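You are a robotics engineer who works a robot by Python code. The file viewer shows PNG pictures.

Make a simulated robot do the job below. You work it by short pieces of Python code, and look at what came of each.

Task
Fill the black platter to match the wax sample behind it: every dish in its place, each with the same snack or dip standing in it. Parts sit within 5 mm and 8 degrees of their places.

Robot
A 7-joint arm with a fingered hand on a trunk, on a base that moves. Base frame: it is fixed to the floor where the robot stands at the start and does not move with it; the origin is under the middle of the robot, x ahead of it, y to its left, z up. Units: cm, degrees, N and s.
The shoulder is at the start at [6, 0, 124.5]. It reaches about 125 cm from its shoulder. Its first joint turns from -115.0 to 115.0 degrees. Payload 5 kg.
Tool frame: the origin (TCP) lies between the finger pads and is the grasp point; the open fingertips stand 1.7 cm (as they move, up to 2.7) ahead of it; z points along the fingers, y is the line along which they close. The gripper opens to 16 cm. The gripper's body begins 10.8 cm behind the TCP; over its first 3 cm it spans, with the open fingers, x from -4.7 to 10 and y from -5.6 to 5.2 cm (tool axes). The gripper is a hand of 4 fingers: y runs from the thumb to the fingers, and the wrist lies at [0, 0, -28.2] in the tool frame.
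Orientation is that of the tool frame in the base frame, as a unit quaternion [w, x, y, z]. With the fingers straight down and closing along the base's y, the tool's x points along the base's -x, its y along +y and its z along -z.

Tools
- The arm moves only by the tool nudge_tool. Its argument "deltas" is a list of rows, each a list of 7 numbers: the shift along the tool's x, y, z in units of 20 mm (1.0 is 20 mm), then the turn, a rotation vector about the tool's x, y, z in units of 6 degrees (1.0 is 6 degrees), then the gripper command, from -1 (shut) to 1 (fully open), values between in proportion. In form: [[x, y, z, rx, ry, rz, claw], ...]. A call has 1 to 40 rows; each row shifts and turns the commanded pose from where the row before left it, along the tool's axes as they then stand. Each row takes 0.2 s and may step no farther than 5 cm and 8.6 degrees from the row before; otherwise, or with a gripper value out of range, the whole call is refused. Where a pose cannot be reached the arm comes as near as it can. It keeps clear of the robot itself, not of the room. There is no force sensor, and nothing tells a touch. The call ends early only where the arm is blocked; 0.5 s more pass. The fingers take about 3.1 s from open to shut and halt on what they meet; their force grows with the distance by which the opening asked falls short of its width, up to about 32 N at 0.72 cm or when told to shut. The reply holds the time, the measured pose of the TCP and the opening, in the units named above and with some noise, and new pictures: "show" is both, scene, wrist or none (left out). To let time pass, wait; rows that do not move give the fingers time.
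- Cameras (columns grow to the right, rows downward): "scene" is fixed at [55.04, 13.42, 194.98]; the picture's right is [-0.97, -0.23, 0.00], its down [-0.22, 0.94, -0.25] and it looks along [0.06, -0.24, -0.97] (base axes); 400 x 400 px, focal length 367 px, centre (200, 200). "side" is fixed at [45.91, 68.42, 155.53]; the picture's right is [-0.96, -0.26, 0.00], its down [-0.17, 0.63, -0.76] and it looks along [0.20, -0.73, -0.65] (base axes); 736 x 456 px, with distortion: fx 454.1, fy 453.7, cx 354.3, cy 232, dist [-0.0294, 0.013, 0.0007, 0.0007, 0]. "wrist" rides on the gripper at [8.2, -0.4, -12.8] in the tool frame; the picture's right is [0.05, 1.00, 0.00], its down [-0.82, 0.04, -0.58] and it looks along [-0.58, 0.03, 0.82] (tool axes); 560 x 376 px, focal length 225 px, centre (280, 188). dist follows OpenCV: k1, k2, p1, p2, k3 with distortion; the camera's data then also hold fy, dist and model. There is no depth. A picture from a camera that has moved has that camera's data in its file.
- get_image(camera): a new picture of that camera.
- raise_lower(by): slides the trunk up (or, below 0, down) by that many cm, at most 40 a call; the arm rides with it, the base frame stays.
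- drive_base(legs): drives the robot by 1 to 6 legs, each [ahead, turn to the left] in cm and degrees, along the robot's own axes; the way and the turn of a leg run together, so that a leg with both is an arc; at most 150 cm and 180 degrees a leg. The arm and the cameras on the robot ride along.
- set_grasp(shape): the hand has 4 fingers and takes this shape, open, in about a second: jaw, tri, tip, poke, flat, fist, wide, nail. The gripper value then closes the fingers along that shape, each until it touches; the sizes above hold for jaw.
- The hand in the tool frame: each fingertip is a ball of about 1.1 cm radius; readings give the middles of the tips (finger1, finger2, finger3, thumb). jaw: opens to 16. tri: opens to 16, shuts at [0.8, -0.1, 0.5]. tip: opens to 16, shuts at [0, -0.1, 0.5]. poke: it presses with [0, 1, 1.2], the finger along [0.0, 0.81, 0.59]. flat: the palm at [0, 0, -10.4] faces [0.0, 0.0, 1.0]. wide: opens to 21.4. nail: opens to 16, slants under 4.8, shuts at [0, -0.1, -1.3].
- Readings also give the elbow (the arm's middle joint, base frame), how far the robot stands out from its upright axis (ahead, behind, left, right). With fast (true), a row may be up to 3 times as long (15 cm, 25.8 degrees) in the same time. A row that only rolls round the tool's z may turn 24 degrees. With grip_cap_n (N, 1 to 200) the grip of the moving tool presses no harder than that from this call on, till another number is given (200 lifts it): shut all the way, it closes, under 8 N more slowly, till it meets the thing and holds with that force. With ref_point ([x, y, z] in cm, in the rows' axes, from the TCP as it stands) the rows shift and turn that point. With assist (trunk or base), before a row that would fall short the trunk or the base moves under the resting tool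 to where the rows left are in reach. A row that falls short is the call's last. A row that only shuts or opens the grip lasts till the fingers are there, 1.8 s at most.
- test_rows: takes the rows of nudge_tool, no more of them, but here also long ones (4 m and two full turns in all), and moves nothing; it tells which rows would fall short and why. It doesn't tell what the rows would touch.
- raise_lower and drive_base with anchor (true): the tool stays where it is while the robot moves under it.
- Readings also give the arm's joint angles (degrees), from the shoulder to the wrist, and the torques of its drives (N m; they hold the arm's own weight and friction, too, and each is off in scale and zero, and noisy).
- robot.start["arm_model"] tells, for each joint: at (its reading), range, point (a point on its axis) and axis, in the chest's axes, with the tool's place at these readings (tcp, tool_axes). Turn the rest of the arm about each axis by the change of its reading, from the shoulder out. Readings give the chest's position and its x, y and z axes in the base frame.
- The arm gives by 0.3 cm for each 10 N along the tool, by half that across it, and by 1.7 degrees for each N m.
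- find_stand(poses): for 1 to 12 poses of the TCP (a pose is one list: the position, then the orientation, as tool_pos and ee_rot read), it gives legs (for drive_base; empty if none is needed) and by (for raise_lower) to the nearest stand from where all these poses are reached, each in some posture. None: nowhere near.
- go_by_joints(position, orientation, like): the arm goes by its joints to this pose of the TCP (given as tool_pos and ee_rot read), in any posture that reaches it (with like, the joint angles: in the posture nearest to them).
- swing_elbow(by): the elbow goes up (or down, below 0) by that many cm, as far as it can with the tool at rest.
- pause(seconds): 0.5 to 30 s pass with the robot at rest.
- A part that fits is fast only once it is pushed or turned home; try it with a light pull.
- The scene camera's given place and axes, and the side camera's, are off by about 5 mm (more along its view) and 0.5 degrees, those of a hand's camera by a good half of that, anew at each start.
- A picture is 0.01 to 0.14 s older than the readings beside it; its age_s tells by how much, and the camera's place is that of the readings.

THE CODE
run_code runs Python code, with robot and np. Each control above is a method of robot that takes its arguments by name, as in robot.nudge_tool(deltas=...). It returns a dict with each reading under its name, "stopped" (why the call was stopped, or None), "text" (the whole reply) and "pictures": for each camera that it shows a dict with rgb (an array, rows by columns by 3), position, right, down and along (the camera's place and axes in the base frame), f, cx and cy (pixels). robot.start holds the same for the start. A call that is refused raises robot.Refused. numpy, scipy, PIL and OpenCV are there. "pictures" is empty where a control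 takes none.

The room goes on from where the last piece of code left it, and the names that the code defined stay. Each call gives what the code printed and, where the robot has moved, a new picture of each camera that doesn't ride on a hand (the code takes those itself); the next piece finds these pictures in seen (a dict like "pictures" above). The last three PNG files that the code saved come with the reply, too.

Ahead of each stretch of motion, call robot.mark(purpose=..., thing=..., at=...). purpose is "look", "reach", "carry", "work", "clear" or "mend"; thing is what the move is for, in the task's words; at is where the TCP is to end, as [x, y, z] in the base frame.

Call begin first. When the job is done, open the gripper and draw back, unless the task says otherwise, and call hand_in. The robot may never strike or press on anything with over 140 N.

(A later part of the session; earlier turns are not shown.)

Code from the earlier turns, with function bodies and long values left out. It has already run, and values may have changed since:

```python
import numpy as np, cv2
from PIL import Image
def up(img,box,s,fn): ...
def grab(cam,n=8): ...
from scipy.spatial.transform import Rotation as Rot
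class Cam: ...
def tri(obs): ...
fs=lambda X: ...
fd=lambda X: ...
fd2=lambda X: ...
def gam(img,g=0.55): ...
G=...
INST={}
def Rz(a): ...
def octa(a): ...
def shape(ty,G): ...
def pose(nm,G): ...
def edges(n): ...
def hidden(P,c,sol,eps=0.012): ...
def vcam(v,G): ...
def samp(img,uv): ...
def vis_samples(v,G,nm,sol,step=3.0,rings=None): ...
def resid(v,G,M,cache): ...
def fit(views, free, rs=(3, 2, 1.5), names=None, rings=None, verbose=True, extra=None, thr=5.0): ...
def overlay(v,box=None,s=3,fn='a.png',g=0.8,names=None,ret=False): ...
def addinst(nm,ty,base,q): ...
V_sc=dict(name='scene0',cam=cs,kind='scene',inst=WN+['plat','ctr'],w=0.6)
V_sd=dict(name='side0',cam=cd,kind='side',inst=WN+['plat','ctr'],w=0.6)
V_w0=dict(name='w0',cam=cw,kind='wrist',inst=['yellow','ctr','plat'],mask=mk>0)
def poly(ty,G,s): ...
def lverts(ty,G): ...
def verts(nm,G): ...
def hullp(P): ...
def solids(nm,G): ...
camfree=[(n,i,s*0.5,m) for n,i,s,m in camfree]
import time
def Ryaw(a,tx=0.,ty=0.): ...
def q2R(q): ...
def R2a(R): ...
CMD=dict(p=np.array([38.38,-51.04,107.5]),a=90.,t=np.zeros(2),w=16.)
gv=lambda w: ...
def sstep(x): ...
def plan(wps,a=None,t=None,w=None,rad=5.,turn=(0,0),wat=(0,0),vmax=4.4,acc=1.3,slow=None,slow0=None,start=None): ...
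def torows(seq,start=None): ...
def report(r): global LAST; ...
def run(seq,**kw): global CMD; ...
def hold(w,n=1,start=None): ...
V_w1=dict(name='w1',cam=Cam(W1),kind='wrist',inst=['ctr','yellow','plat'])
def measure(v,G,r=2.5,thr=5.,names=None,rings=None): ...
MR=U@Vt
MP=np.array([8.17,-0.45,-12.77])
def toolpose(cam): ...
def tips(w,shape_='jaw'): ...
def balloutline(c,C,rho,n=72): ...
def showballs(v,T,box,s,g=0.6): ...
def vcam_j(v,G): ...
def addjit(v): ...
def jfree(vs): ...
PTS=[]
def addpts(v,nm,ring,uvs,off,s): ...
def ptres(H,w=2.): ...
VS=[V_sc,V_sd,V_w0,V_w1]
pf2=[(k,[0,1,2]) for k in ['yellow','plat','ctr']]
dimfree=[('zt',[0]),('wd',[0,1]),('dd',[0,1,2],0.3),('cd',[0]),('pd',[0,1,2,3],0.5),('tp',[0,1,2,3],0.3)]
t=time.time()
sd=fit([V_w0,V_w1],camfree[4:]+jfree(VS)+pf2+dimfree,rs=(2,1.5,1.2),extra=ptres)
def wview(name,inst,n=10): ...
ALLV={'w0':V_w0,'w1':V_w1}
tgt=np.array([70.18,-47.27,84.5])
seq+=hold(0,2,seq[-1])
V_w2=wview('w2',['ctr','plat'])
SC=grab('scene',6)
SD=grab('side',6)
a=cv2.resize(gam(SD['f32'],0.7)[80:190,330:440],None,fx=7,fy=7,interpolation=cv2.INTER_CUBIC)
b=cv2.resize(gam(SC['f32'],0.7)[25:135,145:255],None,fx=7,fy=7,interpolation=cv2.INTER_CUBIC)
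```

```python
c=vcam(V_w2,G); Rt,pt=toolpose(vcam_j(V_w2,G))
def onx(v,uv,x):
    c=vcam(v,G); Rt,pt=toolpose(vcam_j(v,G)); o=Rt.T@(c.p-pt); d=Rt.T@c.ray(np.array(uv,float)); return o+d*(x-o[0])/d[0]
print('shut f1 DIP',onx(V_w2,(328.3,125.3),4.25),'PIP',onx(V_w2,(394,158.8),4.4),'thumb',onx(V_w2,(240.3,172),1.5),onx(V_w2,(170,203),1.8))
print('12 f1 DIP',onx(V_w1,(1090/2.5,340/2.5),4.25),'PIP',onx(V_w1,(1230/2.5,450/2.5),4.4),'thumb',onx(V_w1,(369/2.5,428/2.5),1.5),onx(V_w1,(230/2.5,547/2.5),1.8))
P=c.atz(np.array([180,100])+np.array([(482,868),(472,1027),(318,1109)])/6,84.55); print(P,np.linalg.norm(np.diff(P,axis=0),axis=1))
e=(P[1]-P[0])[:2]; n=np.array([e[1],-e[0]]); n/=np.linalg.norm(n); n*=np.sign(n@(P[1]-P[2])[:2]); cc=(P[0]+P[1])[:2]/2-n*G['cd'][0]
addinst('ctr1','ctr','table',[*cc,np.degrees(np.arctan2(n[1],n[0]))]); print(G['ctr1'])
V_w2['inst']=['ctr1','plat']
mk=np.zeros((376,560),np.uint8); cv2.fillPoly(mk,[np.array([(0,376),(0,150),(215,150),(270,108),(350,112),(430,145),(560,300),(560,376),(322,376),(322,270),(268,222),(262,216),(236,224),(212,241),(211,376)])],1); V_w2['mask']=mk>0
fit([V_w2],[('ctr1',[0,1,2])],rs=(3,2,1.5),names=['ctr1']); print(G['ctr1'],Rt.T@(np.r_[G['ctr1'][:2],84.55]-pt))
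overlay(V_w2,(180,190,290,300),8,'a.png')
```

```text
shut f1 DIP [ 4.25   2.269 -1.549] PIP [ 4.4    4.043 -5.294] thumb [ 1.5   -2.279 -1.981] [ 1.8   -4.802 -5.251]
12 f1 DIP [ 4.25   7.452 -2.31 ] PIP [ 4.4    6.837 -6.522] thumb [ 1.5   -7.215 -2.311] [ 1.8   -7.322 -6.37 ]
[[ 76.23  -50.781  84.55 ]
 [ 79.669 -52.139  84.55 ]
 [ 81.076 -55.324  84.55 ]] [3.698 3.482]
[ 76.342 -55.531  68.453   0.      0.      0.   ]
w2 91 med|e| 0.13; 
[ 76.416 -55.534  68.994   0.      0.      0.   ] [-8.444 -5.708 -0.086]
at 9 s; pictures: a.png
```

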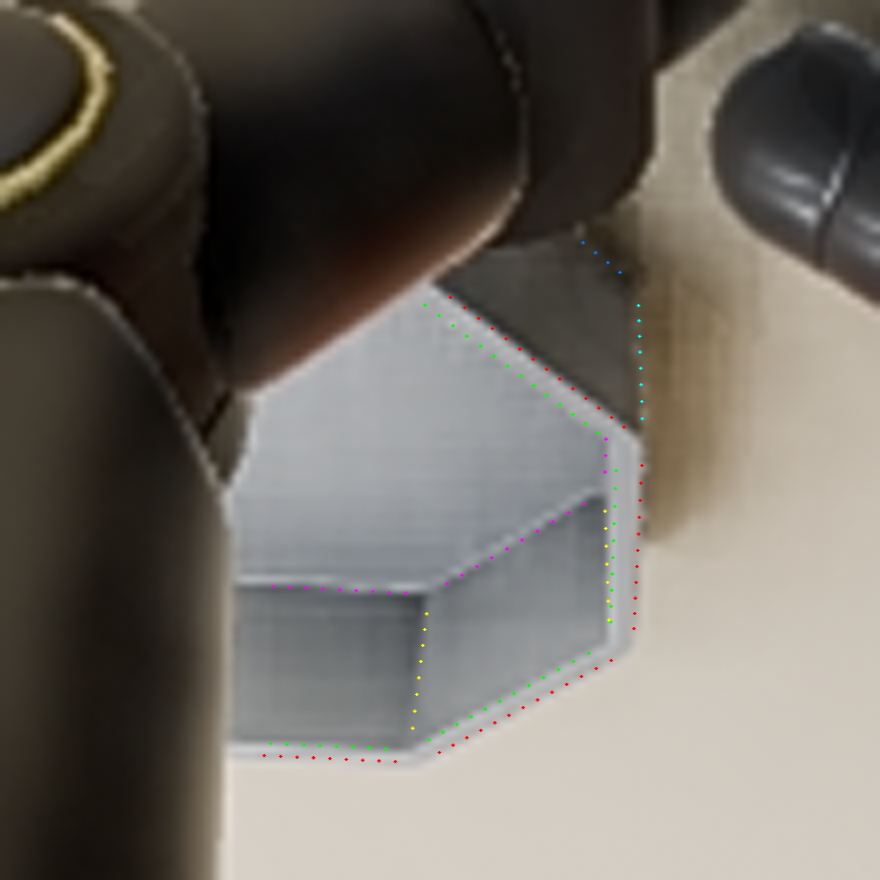

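```python
ERR=np.array([0.12,-0.08,-0.08])
robot.mark(purpose='mend',thing='grey centre dish',at=[76.42,-55.53,84.5])
p=np.array([76.42,-55.53,87.2])-ERR
seq=plan([CMD['p']+[0,0,5.5],p+[0,0,2.8],p],a=69.0,w=10.6,rad=[(2.0,4),(4,2.5)],vmax=2.0,wat=(0,2))
print(len(seq)); run(seq)
V_w3=wview('w3',['ctr1'])
overlay(V_w3,(130,40,450,280),4,'a.png')
```

```text
10
t 11.8 stop None pos [76.55, -55.6, 87.29] cmd [ 76.3  -55.45  87.28] a 69.0 rot err [-0.205  0.155 -0.134] w 6.71
   tips [[2.98, 4.5, 0.61], [0.06, 4.44, 0.61], [-2.96, 4.53, 0.55], [0.08, -4.58, 0.39]] 
   q [47.0, 72.6, 21.4, 51.3, -23.6, 59.7, -97.1] elbow [40.45, -34.83, 135.69] tq [-2.54, -51.86, 7.97, -15.27, -0.6, -0.1, 0.24]
w3 tool from cam [ 76.491 -55.669  87.322] -cmd [ 0.191 -0.219  0.042] -read [-0.059 -0.069  0.032] rot [-0.09   0.276 -0.283]
at 12 s; pictures: scene, side, a.png
```

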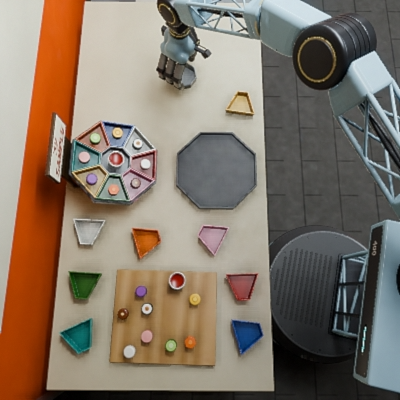

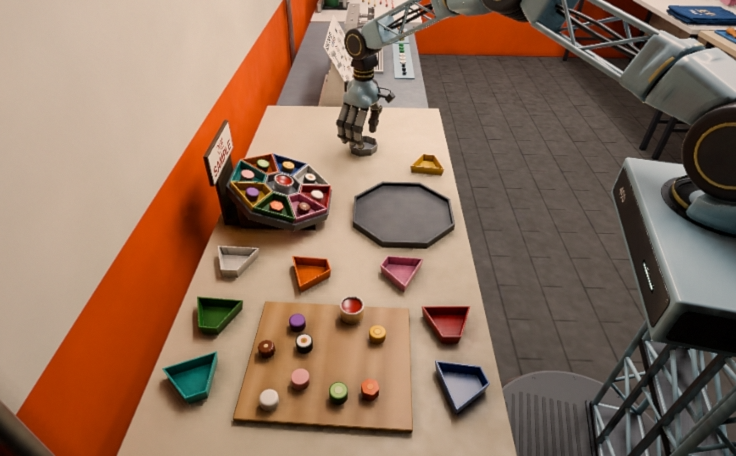

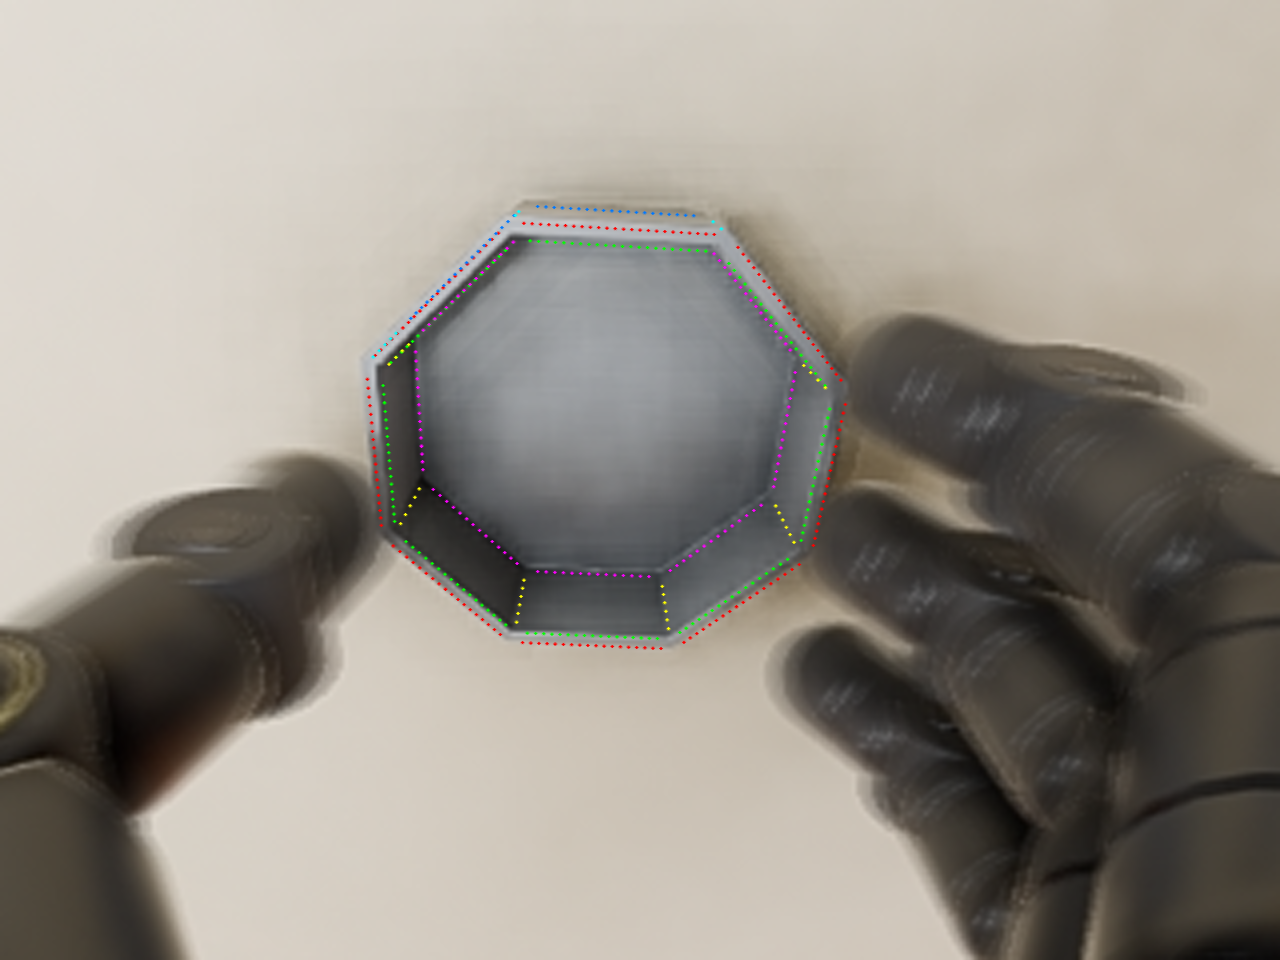

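```python
V_w3=wview('w3',['ctr1','plat'])
def handmask(v,w,shape_='jaw',pad=0.35,T=None):
    # capsules of the fingers, generous
    c=vcam(v,G); Rt,pt=toolpose(vcam_j(v,G)); m=np.zeros((376,560),np.uint8)
    I=lambda a,b,c_:np.interp(w,[0,12,16],[a,b,c_])
    ch=[]
    for x in (3,0,-3):
        ch.append(([np.array([x,w/2+1.1,0.6]),np.array([x,I(2.8,7.5,9.0),I(-1.7,-2.3,-2.3)]),np.array([x,I(4.3,6.9,7.6),I(-5.5,-6.5,-6.3)]),np.array([x,4.2,-11.5])],[1.1,1.5,1.8,1.7]))
    ch.append(([np.array([0,-w/2-1.3,0.4]),np.array([0,I(-2.6,-7.2,-9.0),I(-2,-2.3,-2.3)]),np.array([0,I(-4.9,-7.3,-8.2),I(-5.3,-6.4,-6.3)]),np.array([0,-4.2,-11.5])],[1.3,1.8,2.2,1.9]))
    for P,R in ch:
        for k in range(3):
            for u in np.linspace(0,1,9):
                C=pt+Rt@(P[k]+(P[k+1]-P[k])*u); rho=R[k]+(R[k+1]-R[k])*u+pad
                if ((C-c.p)@c.R[2])<rho+0.3: continue
                cv2.fillPoly(m,[np.clip(balloutline(c,C,rho,24),-3000,3000).astype(np.int32)],1)
    m[325:]=1
    return m>0
V_w3['mask']=handmask(V_w3,10.6,pad=0.2)
fit([V_w3],[('ctr1',[0,1,2])],rs=(3,2,1.5),names=['ctr1']); print(G['ctr1'])
WV=[V_w0,V_w1,V_w2,V_w3]
sd=fit(WV,camfree[4:]+jfree(WV)+pf2+[('ctr1',[0,1,2])]+dimfree,rs=(2.5,1.5,1.2))
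for k in ['wrist','zt','wd','dd','cd','pd','tp','plat','ctr1','yellow','j_w1','j_w2','j_w3']: print(k,G[k])
print(sd[('zt',0)])
im=overlay(V_w3,None,2.5,ret=True); mm=cv2.resize(V_w3['mask'].astype(np.uint8),(im.shape[1],im.shape[0]),interpolation=0)
cv2.drawContours(im,cv2.findContours(mm,cv2.RETR_LIST,cv2.CHAIN_APPROX_NONE)[0],-1,(255,255,0),1); Image.fromarray(im).save('a.png')
```

```text
w3 tool from cam [ 76.484 -55.671  87.324] -cmd [ 0.184 -0.221  0.044] -read [-0.066 -0.071  0.034] rot [-0.085  0.257 -0.282]
w3 324 med|e| 0.20; 
[ 76.309 -55.536  68.778   0.      0.      0.   ]
w0 288 med|e| 0.10; w1 447 med|e| 0.07; w2 217 med|e| 0.14; w3 314 med|e| 0.12; 
wrist [ 0.02   0.038  0.027 -0.068 -0.052  0.004]
zt [82.098]
wd [4.924 7.538 0.414]
dd [0.276 2.483 0.458]
cd [4.398]
pd [12.737  0.571  1.996  0.734]
tp [ 0.255  0.307  0.068 -0.079]
plat [ 58.062 -25.377  12.637   0.      0.      0.   ]
ctr1 [ 76.313 -55.562  69.055   0.      0.      0.   ]
yellow [ 54.827 -46.23   94.222   0.      0.      0.   ]
j_w1 [-0.032  0.007 -0.001  0.003  0.01   0.009]
j_w2 [ 0.001 -0.017 -0.003 -0.009  0.001 -0.009]
j_w3 [ 0.02   0.015  0.005  0.004 -0.005  0.001]
0.18600370108158898
at 12 s; pictures: a.png
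```

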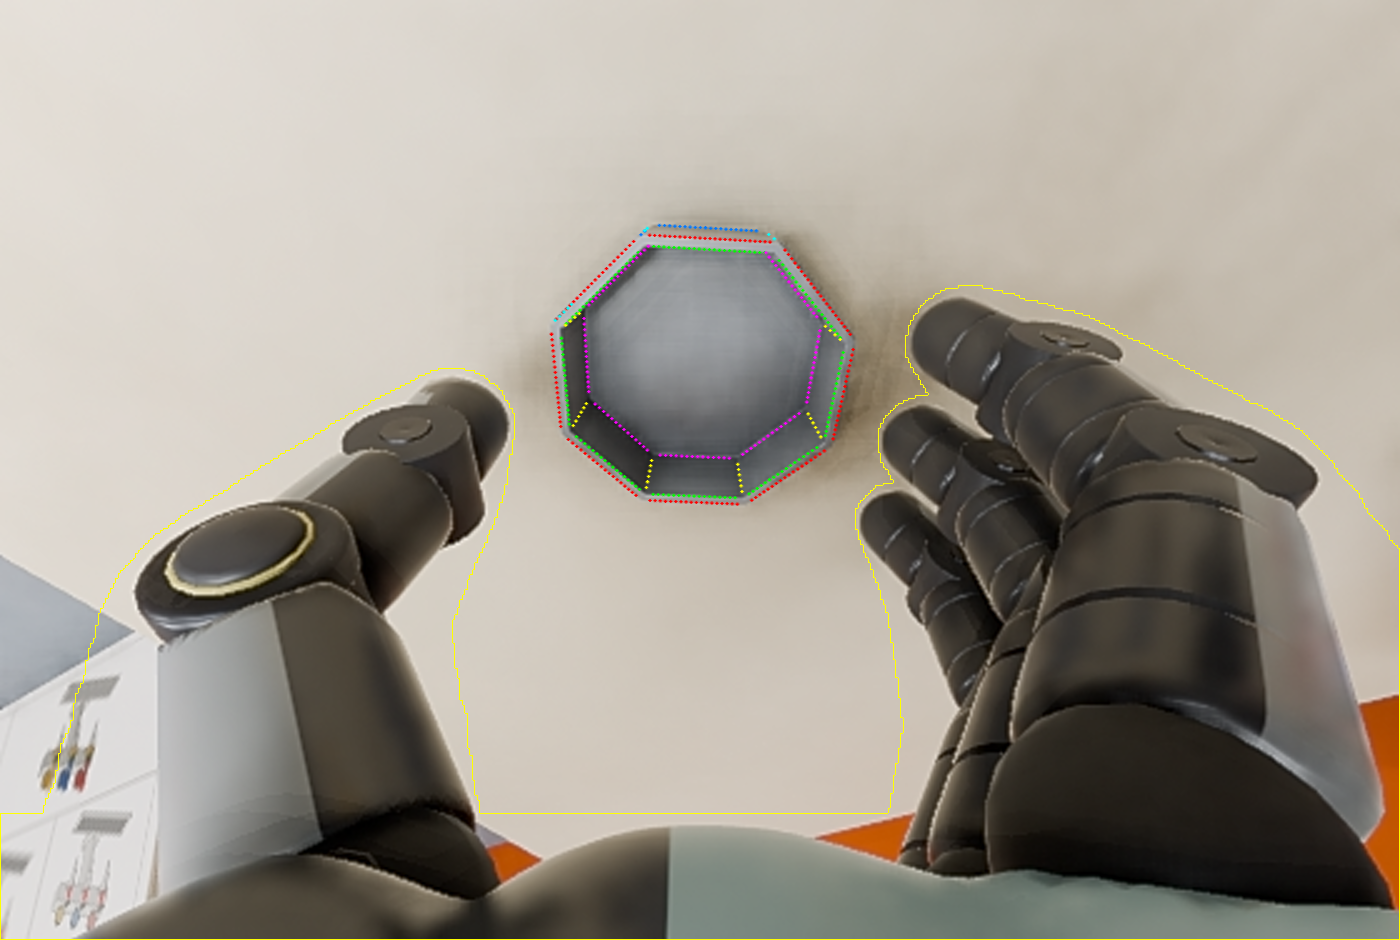

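```python
ERR=np.array([0.16,-0.16,0.0])
tgt=np.array([76.31,-55.56,84.25])
robot.mark(purpose='mend',thing='grey centre dish',at=list(tgt))
seq=plan([tgt-ERR],a=69.0,vmax=1.2)
seq+=hold(8.3,1,seq[-1])
run(seq,grip_cap_n=10)
time.sleep(0.5)
V_w4=wview('w4',['ctr1'])
overlay(V_w4,(130,40,450,280),4,'a.png')
```

```text
t 15.0 stop None pos [76.3, -55.7, 84.28] cmd [ 76.15 -55.4   84.25] a 69.0 rot err [-0.113  0.021 -0.134] w 7.83
   tips [[2.94, 4.59, 0.62], [0.06, 5.31, 0.61], [-3.04, 4.71, 0.6], [0.01, -5.23, 0.48]] 
   q [46.9, 74.8, 20.9, 50.8, -23.8, 58.0, -97.2] elbow [40.54, -34.99, 133.68] tq [-2.03, -52.14, 9.31, -14.97, -0.6, -0.01, 0.15]
w4 tool from cam [ 76.232 -55.719  84.191] -cmd [ 0.082 -0.319 -0.059] -read [-0.068 -0.019 -0.089] rot [-0.096  0.072 -0.244]
at 15 s; pictures: scene, side, a.png
```

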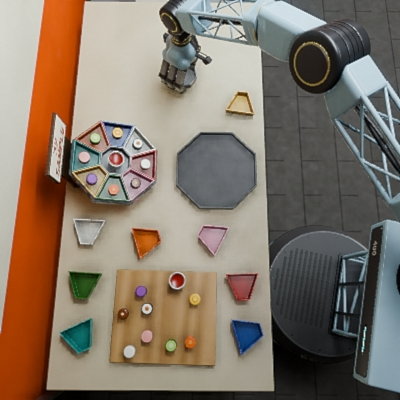

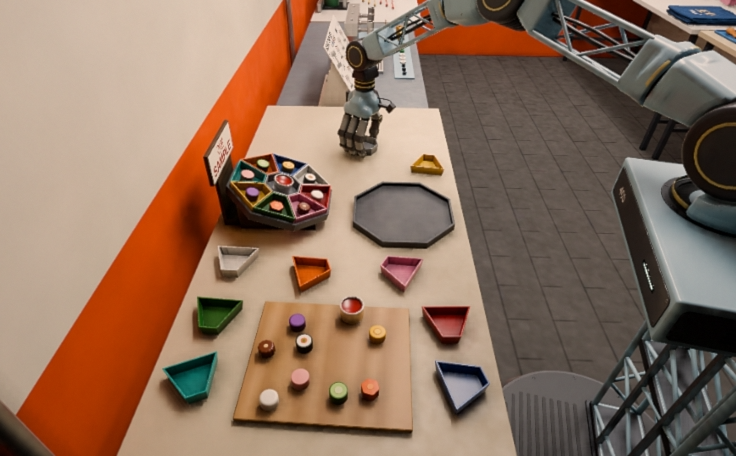

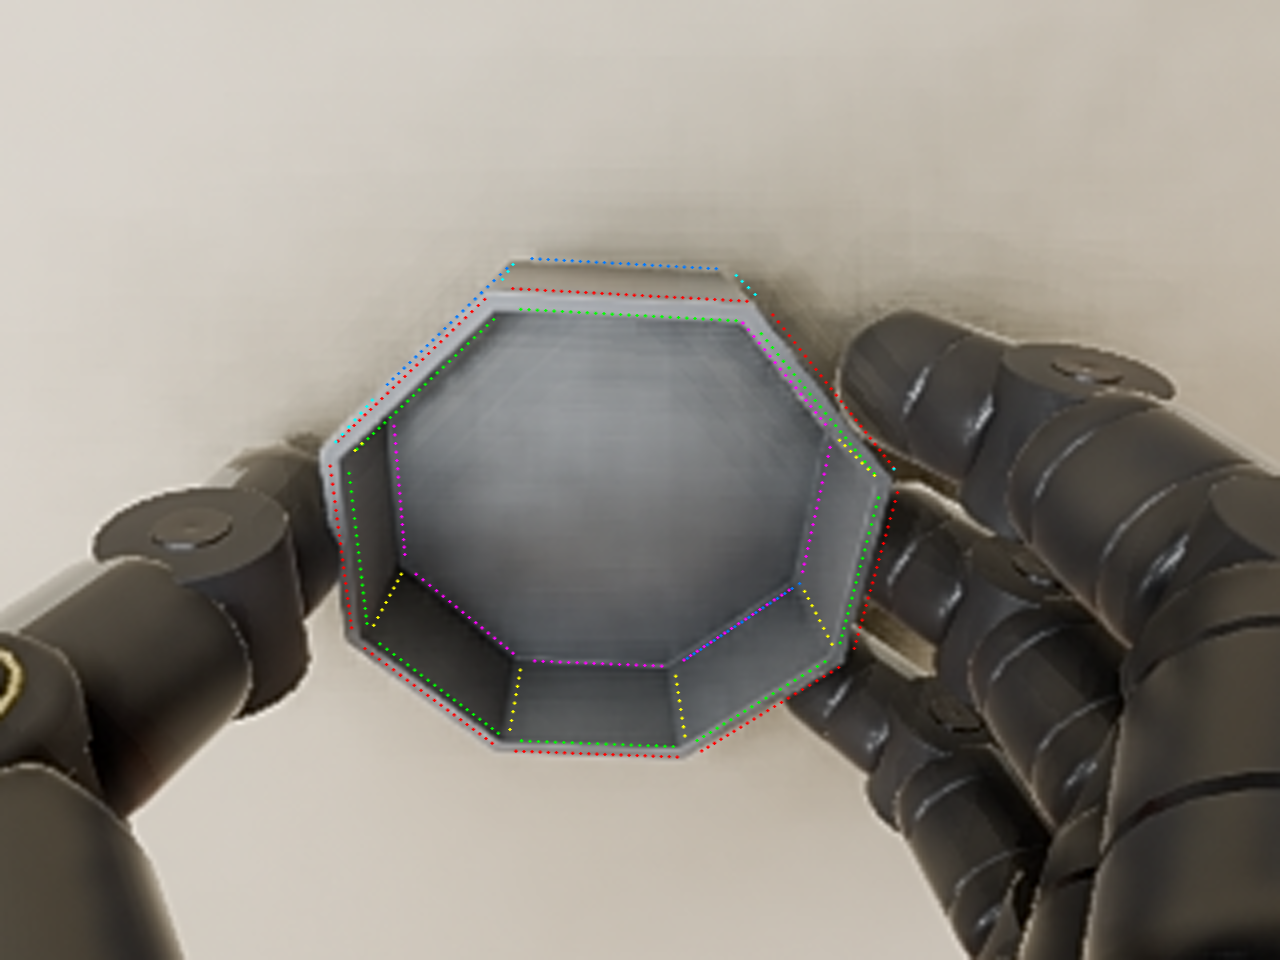

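```python
pc=G['plat'][:2].copy(); ap=G['plat'][2]
robot.mark(purpose='carry',thing='grey centre dish',at=[pc[0],pc[1],85.0])
p=np.r_[pc,87.5]-np.array([0.1,-0.1,0])
seq=plan([CMD['p']+[0,0,7.5],p+[0,0,4.2],p],a=ap+90,rad=[(5,6),(6,3)],turn=(2.5,2),vmax=3.5,acc=1.0,slow0=(1.0,0.8))
print(len(seq)); run(seq)
V_w5=wview('w5',['plat'])
overlay(V_w5,None,2.5,'a.png')
```

```text
17
t 18.9 stop None pos [58.14, -25.4, 87.54] cmd [ 57.962 -25.277  87.5  ] a 102.6 rot err [0.    0.    0.349] w 8.03
   tips [[2.99, 4.85, 0.61], [0.01, 5.15, 0.67], [-3.04, 4.71, 0.6], [-0.03, -5.46, 0.4]] 
   q [43.1, 46.3, 20.9, 115.6, -37.7, 24.7, -95.7] elbow [35.21, -25.49, 156.13] tq [-1.94, -36.87, 8.02, -8.13, -0.61, -0.31, 0.39]
w5 tool from cam [ 58.068 -25.478  87.437] -cmd [ 0.106 -0.201 -0.063] -read [-0.072 -0.078 -0.103] rot [ 0.016 -0.12   0.194]
at 19 s; pictures: scene, side, a.png
```

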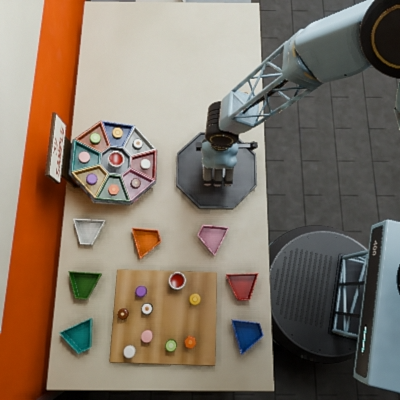

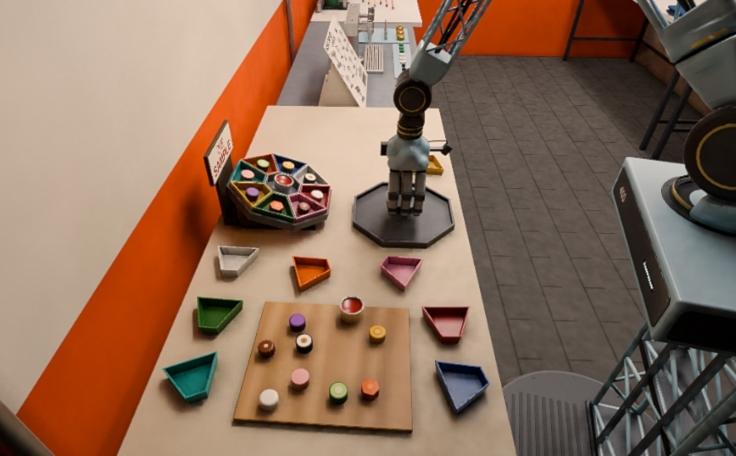

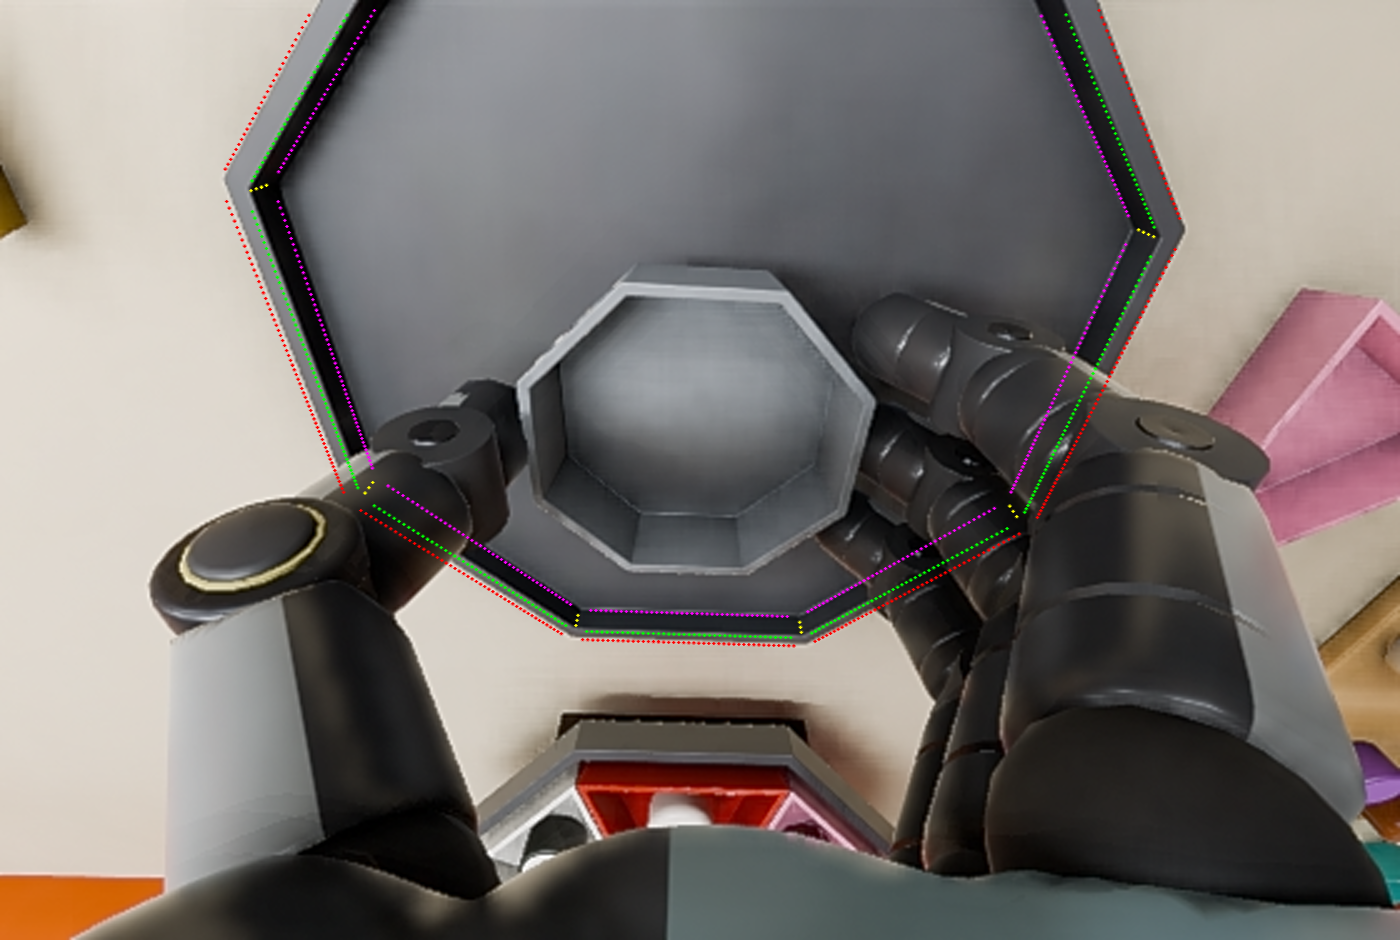

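```python
def tpose(v): return toolpose(vcam_j(v,G))
def setpose(nm,ty,R,p):
    # yaw, then small tilt
    z=R[:,2]; ax=np.cross([0,0,1.],z); s=np.linalg.norm(ax); tv=ax/s*np.arcsin(s) if s>1e-9 else np.zeros(3)
    Ry=Rot.from_rotvec(-tv).as_matrix()@R; yaw=np.degrees(np.arctan2(Ry[1,0],Ry[0,0])); tl=np.degrees(Ry.T@tv)
    addinst(nm,ty,'free',[p[0],p[1],yaw,p[2],tl[0],tl[1]])
def inhand(nm,v):
    Rt,pt=tpose(v); R,p=pose(nm,G); return Rt.T@R,Rt.T@(p-pt)
def carry(src,vsrc,nm,v):
    Rh,ph=inhand(src,vsrc); Rt,pt=tpose(v); setpose(nm,INST[src][0],Rt@Rh,pt+Rt@ph)
V_w4['mask']=handmask(V_w4,8.2,pad=0.1); V_w5['mask']=handmask(V_w5,8.2,pad=0.1)
R_,p_=pose('ctr1',G); setpose('ctr4','ctr',R_,p_+[0,-0.1,0]); V_w4['inst']=['ctr4']
fit([V_w4],[('ctr4',range(6))],rs=(3,2,1.5)); print(G['ctr4'],inhand('ctr4',V_w4)[1])
carry('ctr4',V_w4,'ctr5',V_w5); V_w5['inst']=['ctr5','plat','pink']
fit([V_w5],[('ctr5',range(6)),('pink',[0,1,2])],rs=(5,3,2,1.5),names=['ctr5','pink']); print(G['ctr5'],inhand('ctr5',V_w5)[1])
WV=[V_w0,V_w1,V_w2,V_w3,V_w4,V_w5]
sd=fit(WV,camfree[4:]+jfree(WV)+pf2+[('ctr1',[0,1,2]),('pink',[0,1,2]),('ctr4',range(6)),('ctr5',range(6))]+dimfree,rs=(2.5,1.5,1.2))
for k in ['wrist','zt','wd','dd','cd','pd','tp','plat','ctr1','ctr4','ctr5','pink','yellow','j_w1','j_w2','j_w3','j_w5']: print(k,G[k])
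print(sd[('zt',0)],inhand('ctr5',V_w5)[1])
overlay(V_w5,None,2.8,'a.png')
```

```text
w4 319 med|e| 0.14; 
[ 76.322 -55.714  69.011  82.067  -0.317   0.001] [-0.085  0.033  2.123]
w5 419 med|e| 0.13; 
[ 58.195 -25.612 101.96   85.36   -0.364   0.653] [-0.09  -0.157  2.077]
w0 289 med|e| 0.11; w1 449 med|e| 0.11; w2 218 med|e| 0.17; w3 319 med|e| 0.12; w4 308 med|e| 0.14; w5 892 med|e| 0.13; 
wrist [-0.017  0.015  0.009 -0.078 -0.025  0.118]
zt [82.041]
wd [4.928 7.554 0.414]
dd [0.28  2.499 0.471]
cd [4.41]
pd [12.74   0.563  1.986  0.948]
tp [0.268 0.318 0.061 0.077]
plat [ 57.994 -25.396  12.645   0.      0.      0.   ]
ctr1 [ 76.292 -55.612  69.111   0.      0.      0.   ]
ctr4 [ 76.283 -55.752  69.115  82.037  -0.203   0.007]
ctr5 [ 58.205 -25.673 102.048  85.358  -0.331   0.761]
pink [ 51.368  -3.097 165.622   0.      0.      0.   ]
yellow [ 54.784 -46.279  94.393   0.      0.      0.   ]
j_w1 [-0.026  0.002  0.001  0.001  0.012  0.01 ]
j_w2 [-0.002 -0.035  0.007 -0.014  0.004 -0.01 ]
j_w3 [ 0.019  0.021  0.012  0.007 -0.006  0.   ]
j_w5 [-0.01   0.025 -0.02   0.014  0.004  0.007]
0.1635229170371848 [-0.074 -0.21   2.112]
at 19 s; pictures: a.png
```

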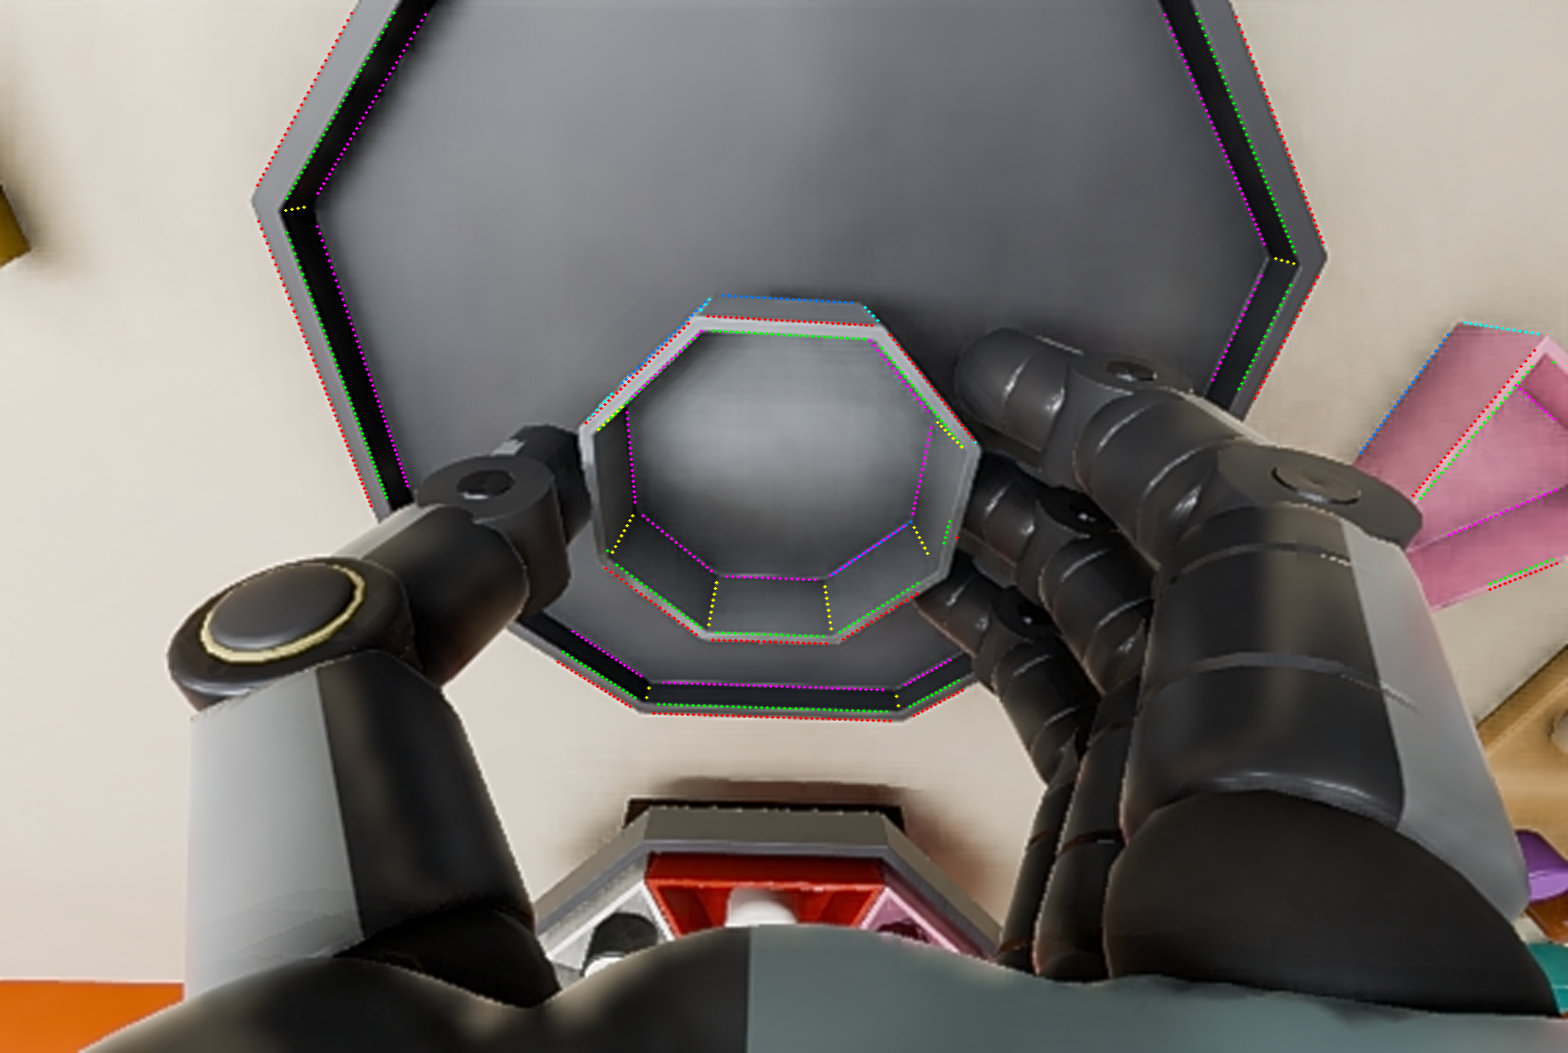

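```python
zf=G['zt'][0]+G['pd'][3]
d=np.r_[G['plat'][:2]-G['ctr5'][:2],zf+0.25-G['ctr5'][3]]
seq=plan([CMD['p']+d],a=CMD['a']+G['plat'][2]+90-G['ctr5'][2],vmax=0.9)
run(seq)
V_w6=wview('w6',['plat']); V_w6['mask']=handmask(V_w6,8.2,pad=0.1)
carry('ctr5',V_w5,'ctr6',V_w6); V_w6['inst']=['ctr6','plat','pink']
fit([V_w6],[('ctr6',range(6))]+jfree([V_w6]),rs=(3,2,1.5)); print(G['ctr6'],inhand('ctr6',V_w6)[1],G['j_w6'],'plat',G['plat'][:3],zf)
overlay(V_w6,None,2.8,'a.png')
```

```text
t 19.9 stop None pos [57.73, -24.94, 85.35] cmd [ 57.751 -24.999  85.382] a 103.2 rot err [-0.101 -0.127 -0.206] w 8.03
   tips [[2.99, 4.85, 0.61], [0.01, 5.15, 0.67], [-3.04, 4.71, 0.6], [-0.03, -5.46, 0.4]] 
   q [41.7, 48.1, 19.2, 115.7, -39.3, 22.5, -94.9] elbow [36.52, -25.17, 154.76] tq [-3.16, -38.36, 8.61, -8.9, -0.56, -0.18, 0.36]
w6 tool from cam [ 57.859 -24.839  85.331] -cmd [ 0.108  0.16  -0.05 ] -read [ 0.129  0.101 -0.019] rot [-0.046 -0.148 -0.254]
w6 863 med|e| 0.14; 
[ 57.876 -25.228 103.062  83.215  -0.389   0.854] [-0.081 -0.209  2.117] [-0.145 -0.123 -0.097 -0.051  0.067  0.013] plat [ 57.994 -25.396  12.645] 82.9894642326891
at 20 s; pictures: scene, side, a.png
```

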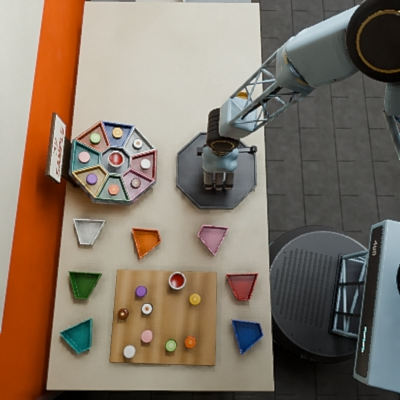

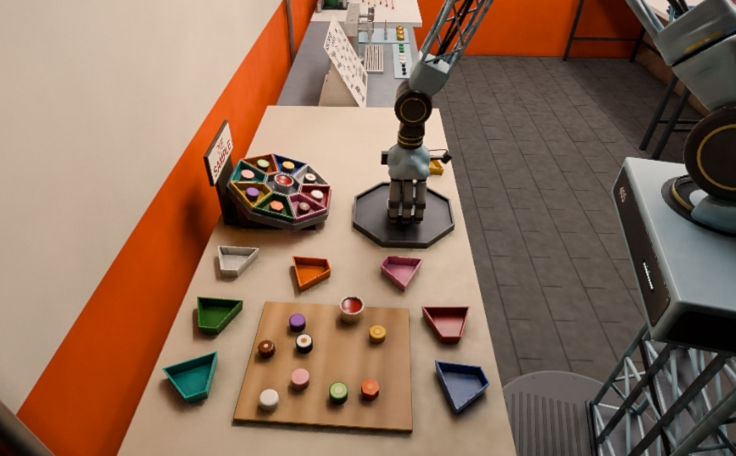

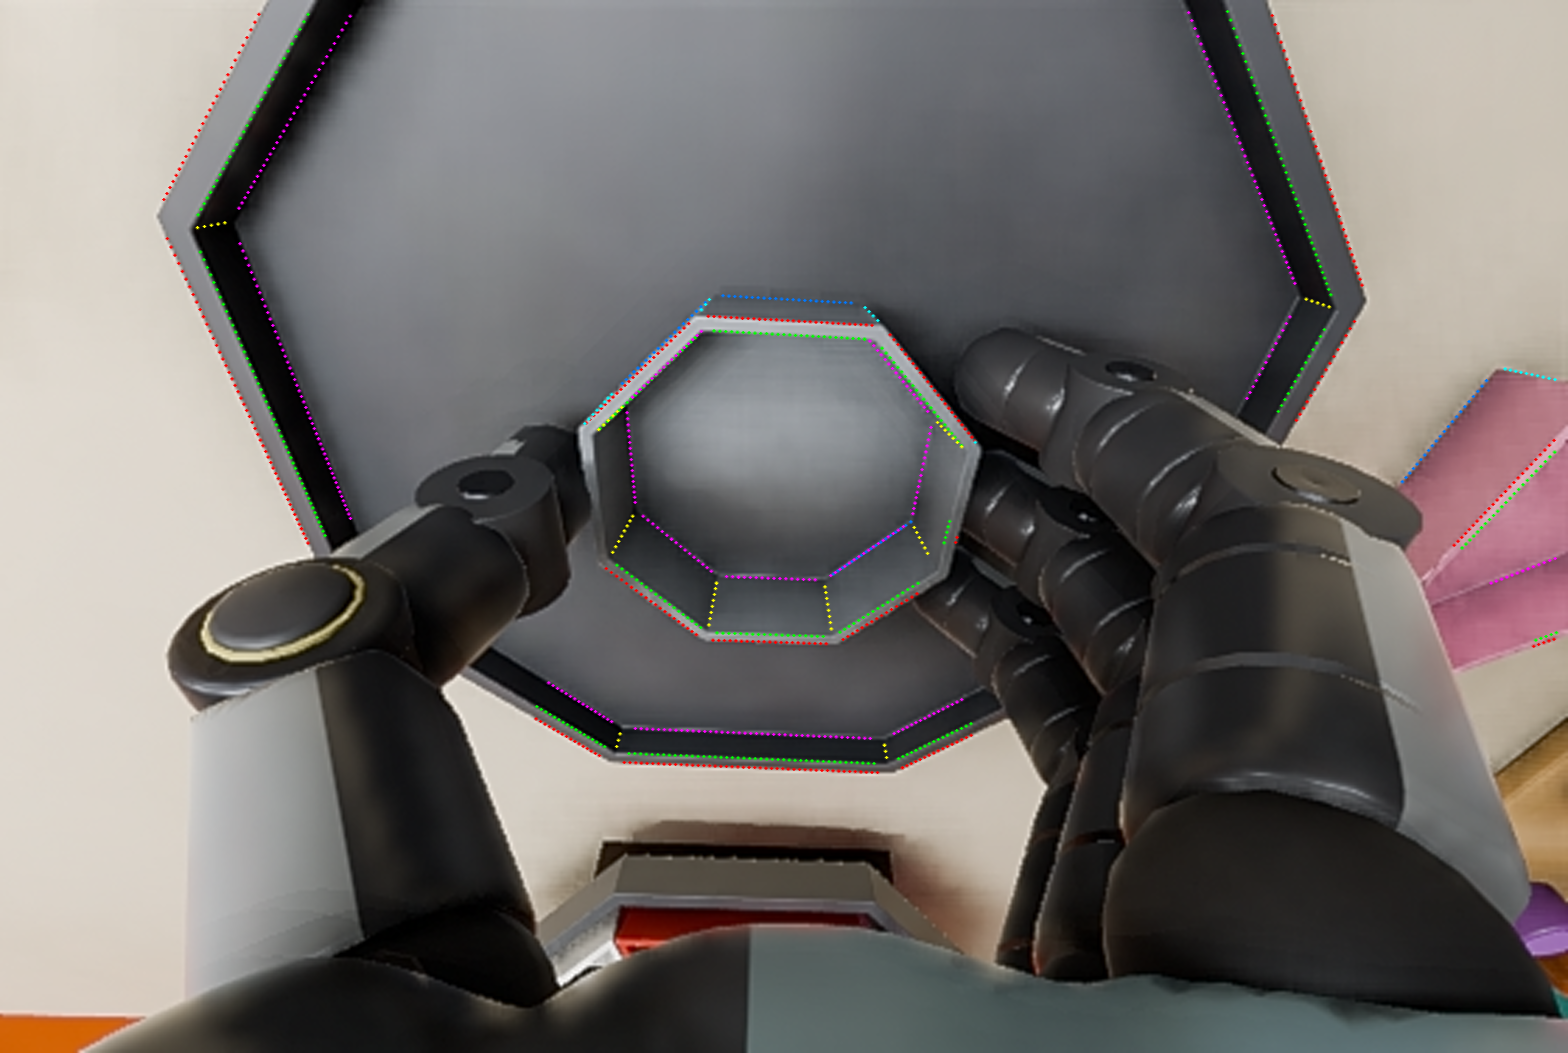

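```python
def jfree(vs): return sum([[(v['jit'],[0,1,2],0.06,0),(v['jit'],[3,4,5],0.08,0)] for v in vs if 'jit' in v],[])
d=np.r_[G['plat'][:2]-G['ctr6'][:2],zf-0.02-G['ctr6'][3]]
seq=plan([CMD['p']+d],a=CMD['a']-0.4,vmax=0.5)
run(seq)
V_w7=wview('w7',['plat']); V_w7['mask']=handmask(V_w7,8.2,pad=0.1)
carry('ctr6',V_w6,'ctr7',V_w7); V_w7['inst']=['ctr7','plat','pink']
fit([V_w7],[('ctr7',range(6))]+jfree([V_w7]),rs=(3,2,1.5)); print(G['ctr7'],inhand('ctr7',V_w7)[1],G['j_w7'],'plat',G['plat'][:3],zf)
```

```text
t 20.6 stop None pos [57.87, -25.07, 85.32] cmd [ 57.87  -25.167  85.136] a 102.8 rot err [-0.088 -0.24  -0.023] w 8.03
   tips [[2.99, 4.85, 0.61], [0.01, 5.15, 0.67], [-3.04, 4.71, 0.6], [-0.03, -5.46, 0.4]] 
   q [41.6, 48.2, 19.0, 115.6, -39.1, 22.5, -94.7] elbow [36.58, -25.45, 154.91] tq [-2.91, -36.46, 7.43, -8.15, -0.64, -0.23, 0.44]
w7 tool from cam [ 57.765 -25.156  85.091] -cmd [-0.104  0.012 -0.045] -read [-0.105 -0.086 -0.229] rot [-0.055 -0.143 -0.23 ]
w7 889 med|e| 0.14; 
[ 57.889 -25.359 102.599  83.105  -0.395   0.746] [-0.076 -0.21   2.113] [-0.003  0.06  -0.109  0.025  0.057 -0.055] plat [ 57.994 -25.396  12.645] 82.9894642326891
at 21 s; pictures: scene, side
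```

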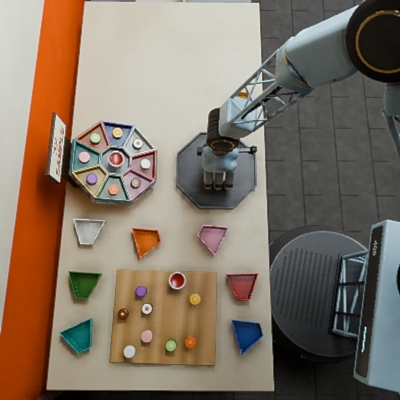

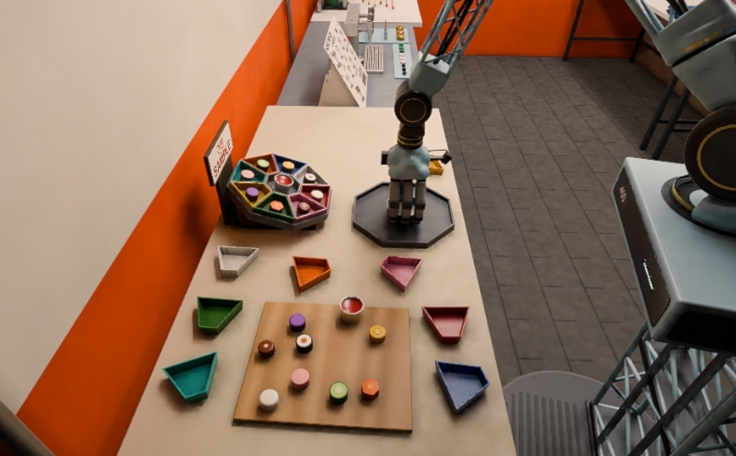

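```python
def setw(seq,w,after=0.,start=None,zmin=None):
    c=start or CMD; s=0; p=c['p']; w0=c['w']; on=False
    for r_ in seq:
        s+=np.linalg.norm(r_['p']-p); p=r_['p']
        on=on or (s>=after and (zmin is None or r_['p'][2]>=zmin)); r_['w']=w if on else w0
    return seq
def udir(a): a=np.radians(a); return np.array([np.cos(a),np.sin(a),0])
def pinchpt(nm,z): return np.r_[G[nm][:2],z]-0.15*udir(G[nm][2])
G['pd'][3]=1.0; zf=G['zt'][0]+1.0
robot.mark(purpose='clear',thing='grey centre dish',at=list(CMD['p']+[0,0,4]))
run(hold(10.2))
robot.mark(purpose='reach',thing='yellow dish',at=list(pinchpt('yellow',84.56)))
p=pinchpt('yellow',88.0)
seq=plan([CMD['p']+[0,0,6.5],p+[0,0,3.5],p],a=G['yellow'][2],rad=[(3.5,6),(6,3)],turn=(3,2),vmax=3.5,acc=1.0)
setw(seq,3.0,zmin=88.0); print(len(seq)); run(seq)
time.sleep(1.0)
addinst('ctrP','ctr','plat',[57.89,-25.36,102.6])
V_w8=wview('w8',['yellow','plat','ctrP']); V_w8['mask']=handmask(V_w8,3,pad=0.1)
overlay(V_w8,None,2.8,'a.png')
```

```text
t 22.0 stop None pos [57.88, -25.08, 85.31] cmd [ 57.87  -25.167  85.136] a 102.8 rot err [-0.088 -0.24  -0.023] w 9.83
   tips [[3.01, 6.18, 0.64], [0.08, 6.06, 0.71], [-3.02, 6.15, 0.61], [-0.01, -6.41, 0.41]] 
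   q [41.6, 48.2, 19.0, 115.5, -39.1, 22.4, -94.6] elbow [36.58, -25.45, 154.91] tq [-3.89, -36.88, 7.51, -8.21, -0.56, -0.12, 0.22]
12
t 24.8 stop None pos [54.74, -46.63, 87.94] cmd [ 54.796 -46.428  88.   ] a 94.4 rot err [-0.229 -0.009  0.036] w 3.11
   tips [[3.04, 2.5, 0.56], [0.0, 2.64, 0.57], [-3.0, 2.49, 0.61], [-0.01, -2.83, 0.44]] 
   q [61.1, 52.0, 23.6, 100.6, -33.6, 34.6, -111.9] elbow [27.68, -35.58, 152.13] tq [-3.22, -41.88, 9.5, -10.29, -0.54, -0.08, 0.44]
w8 tool from cam [ 54.784 -46.615  87.79 ] -cmd [-0.012 -0.187 -0.21 ] -read [ 0.044  0.015 -0.15 ] rot [-0.098  0.008 -0.207]
at 25 s; pictures: scene, side, a.png
```

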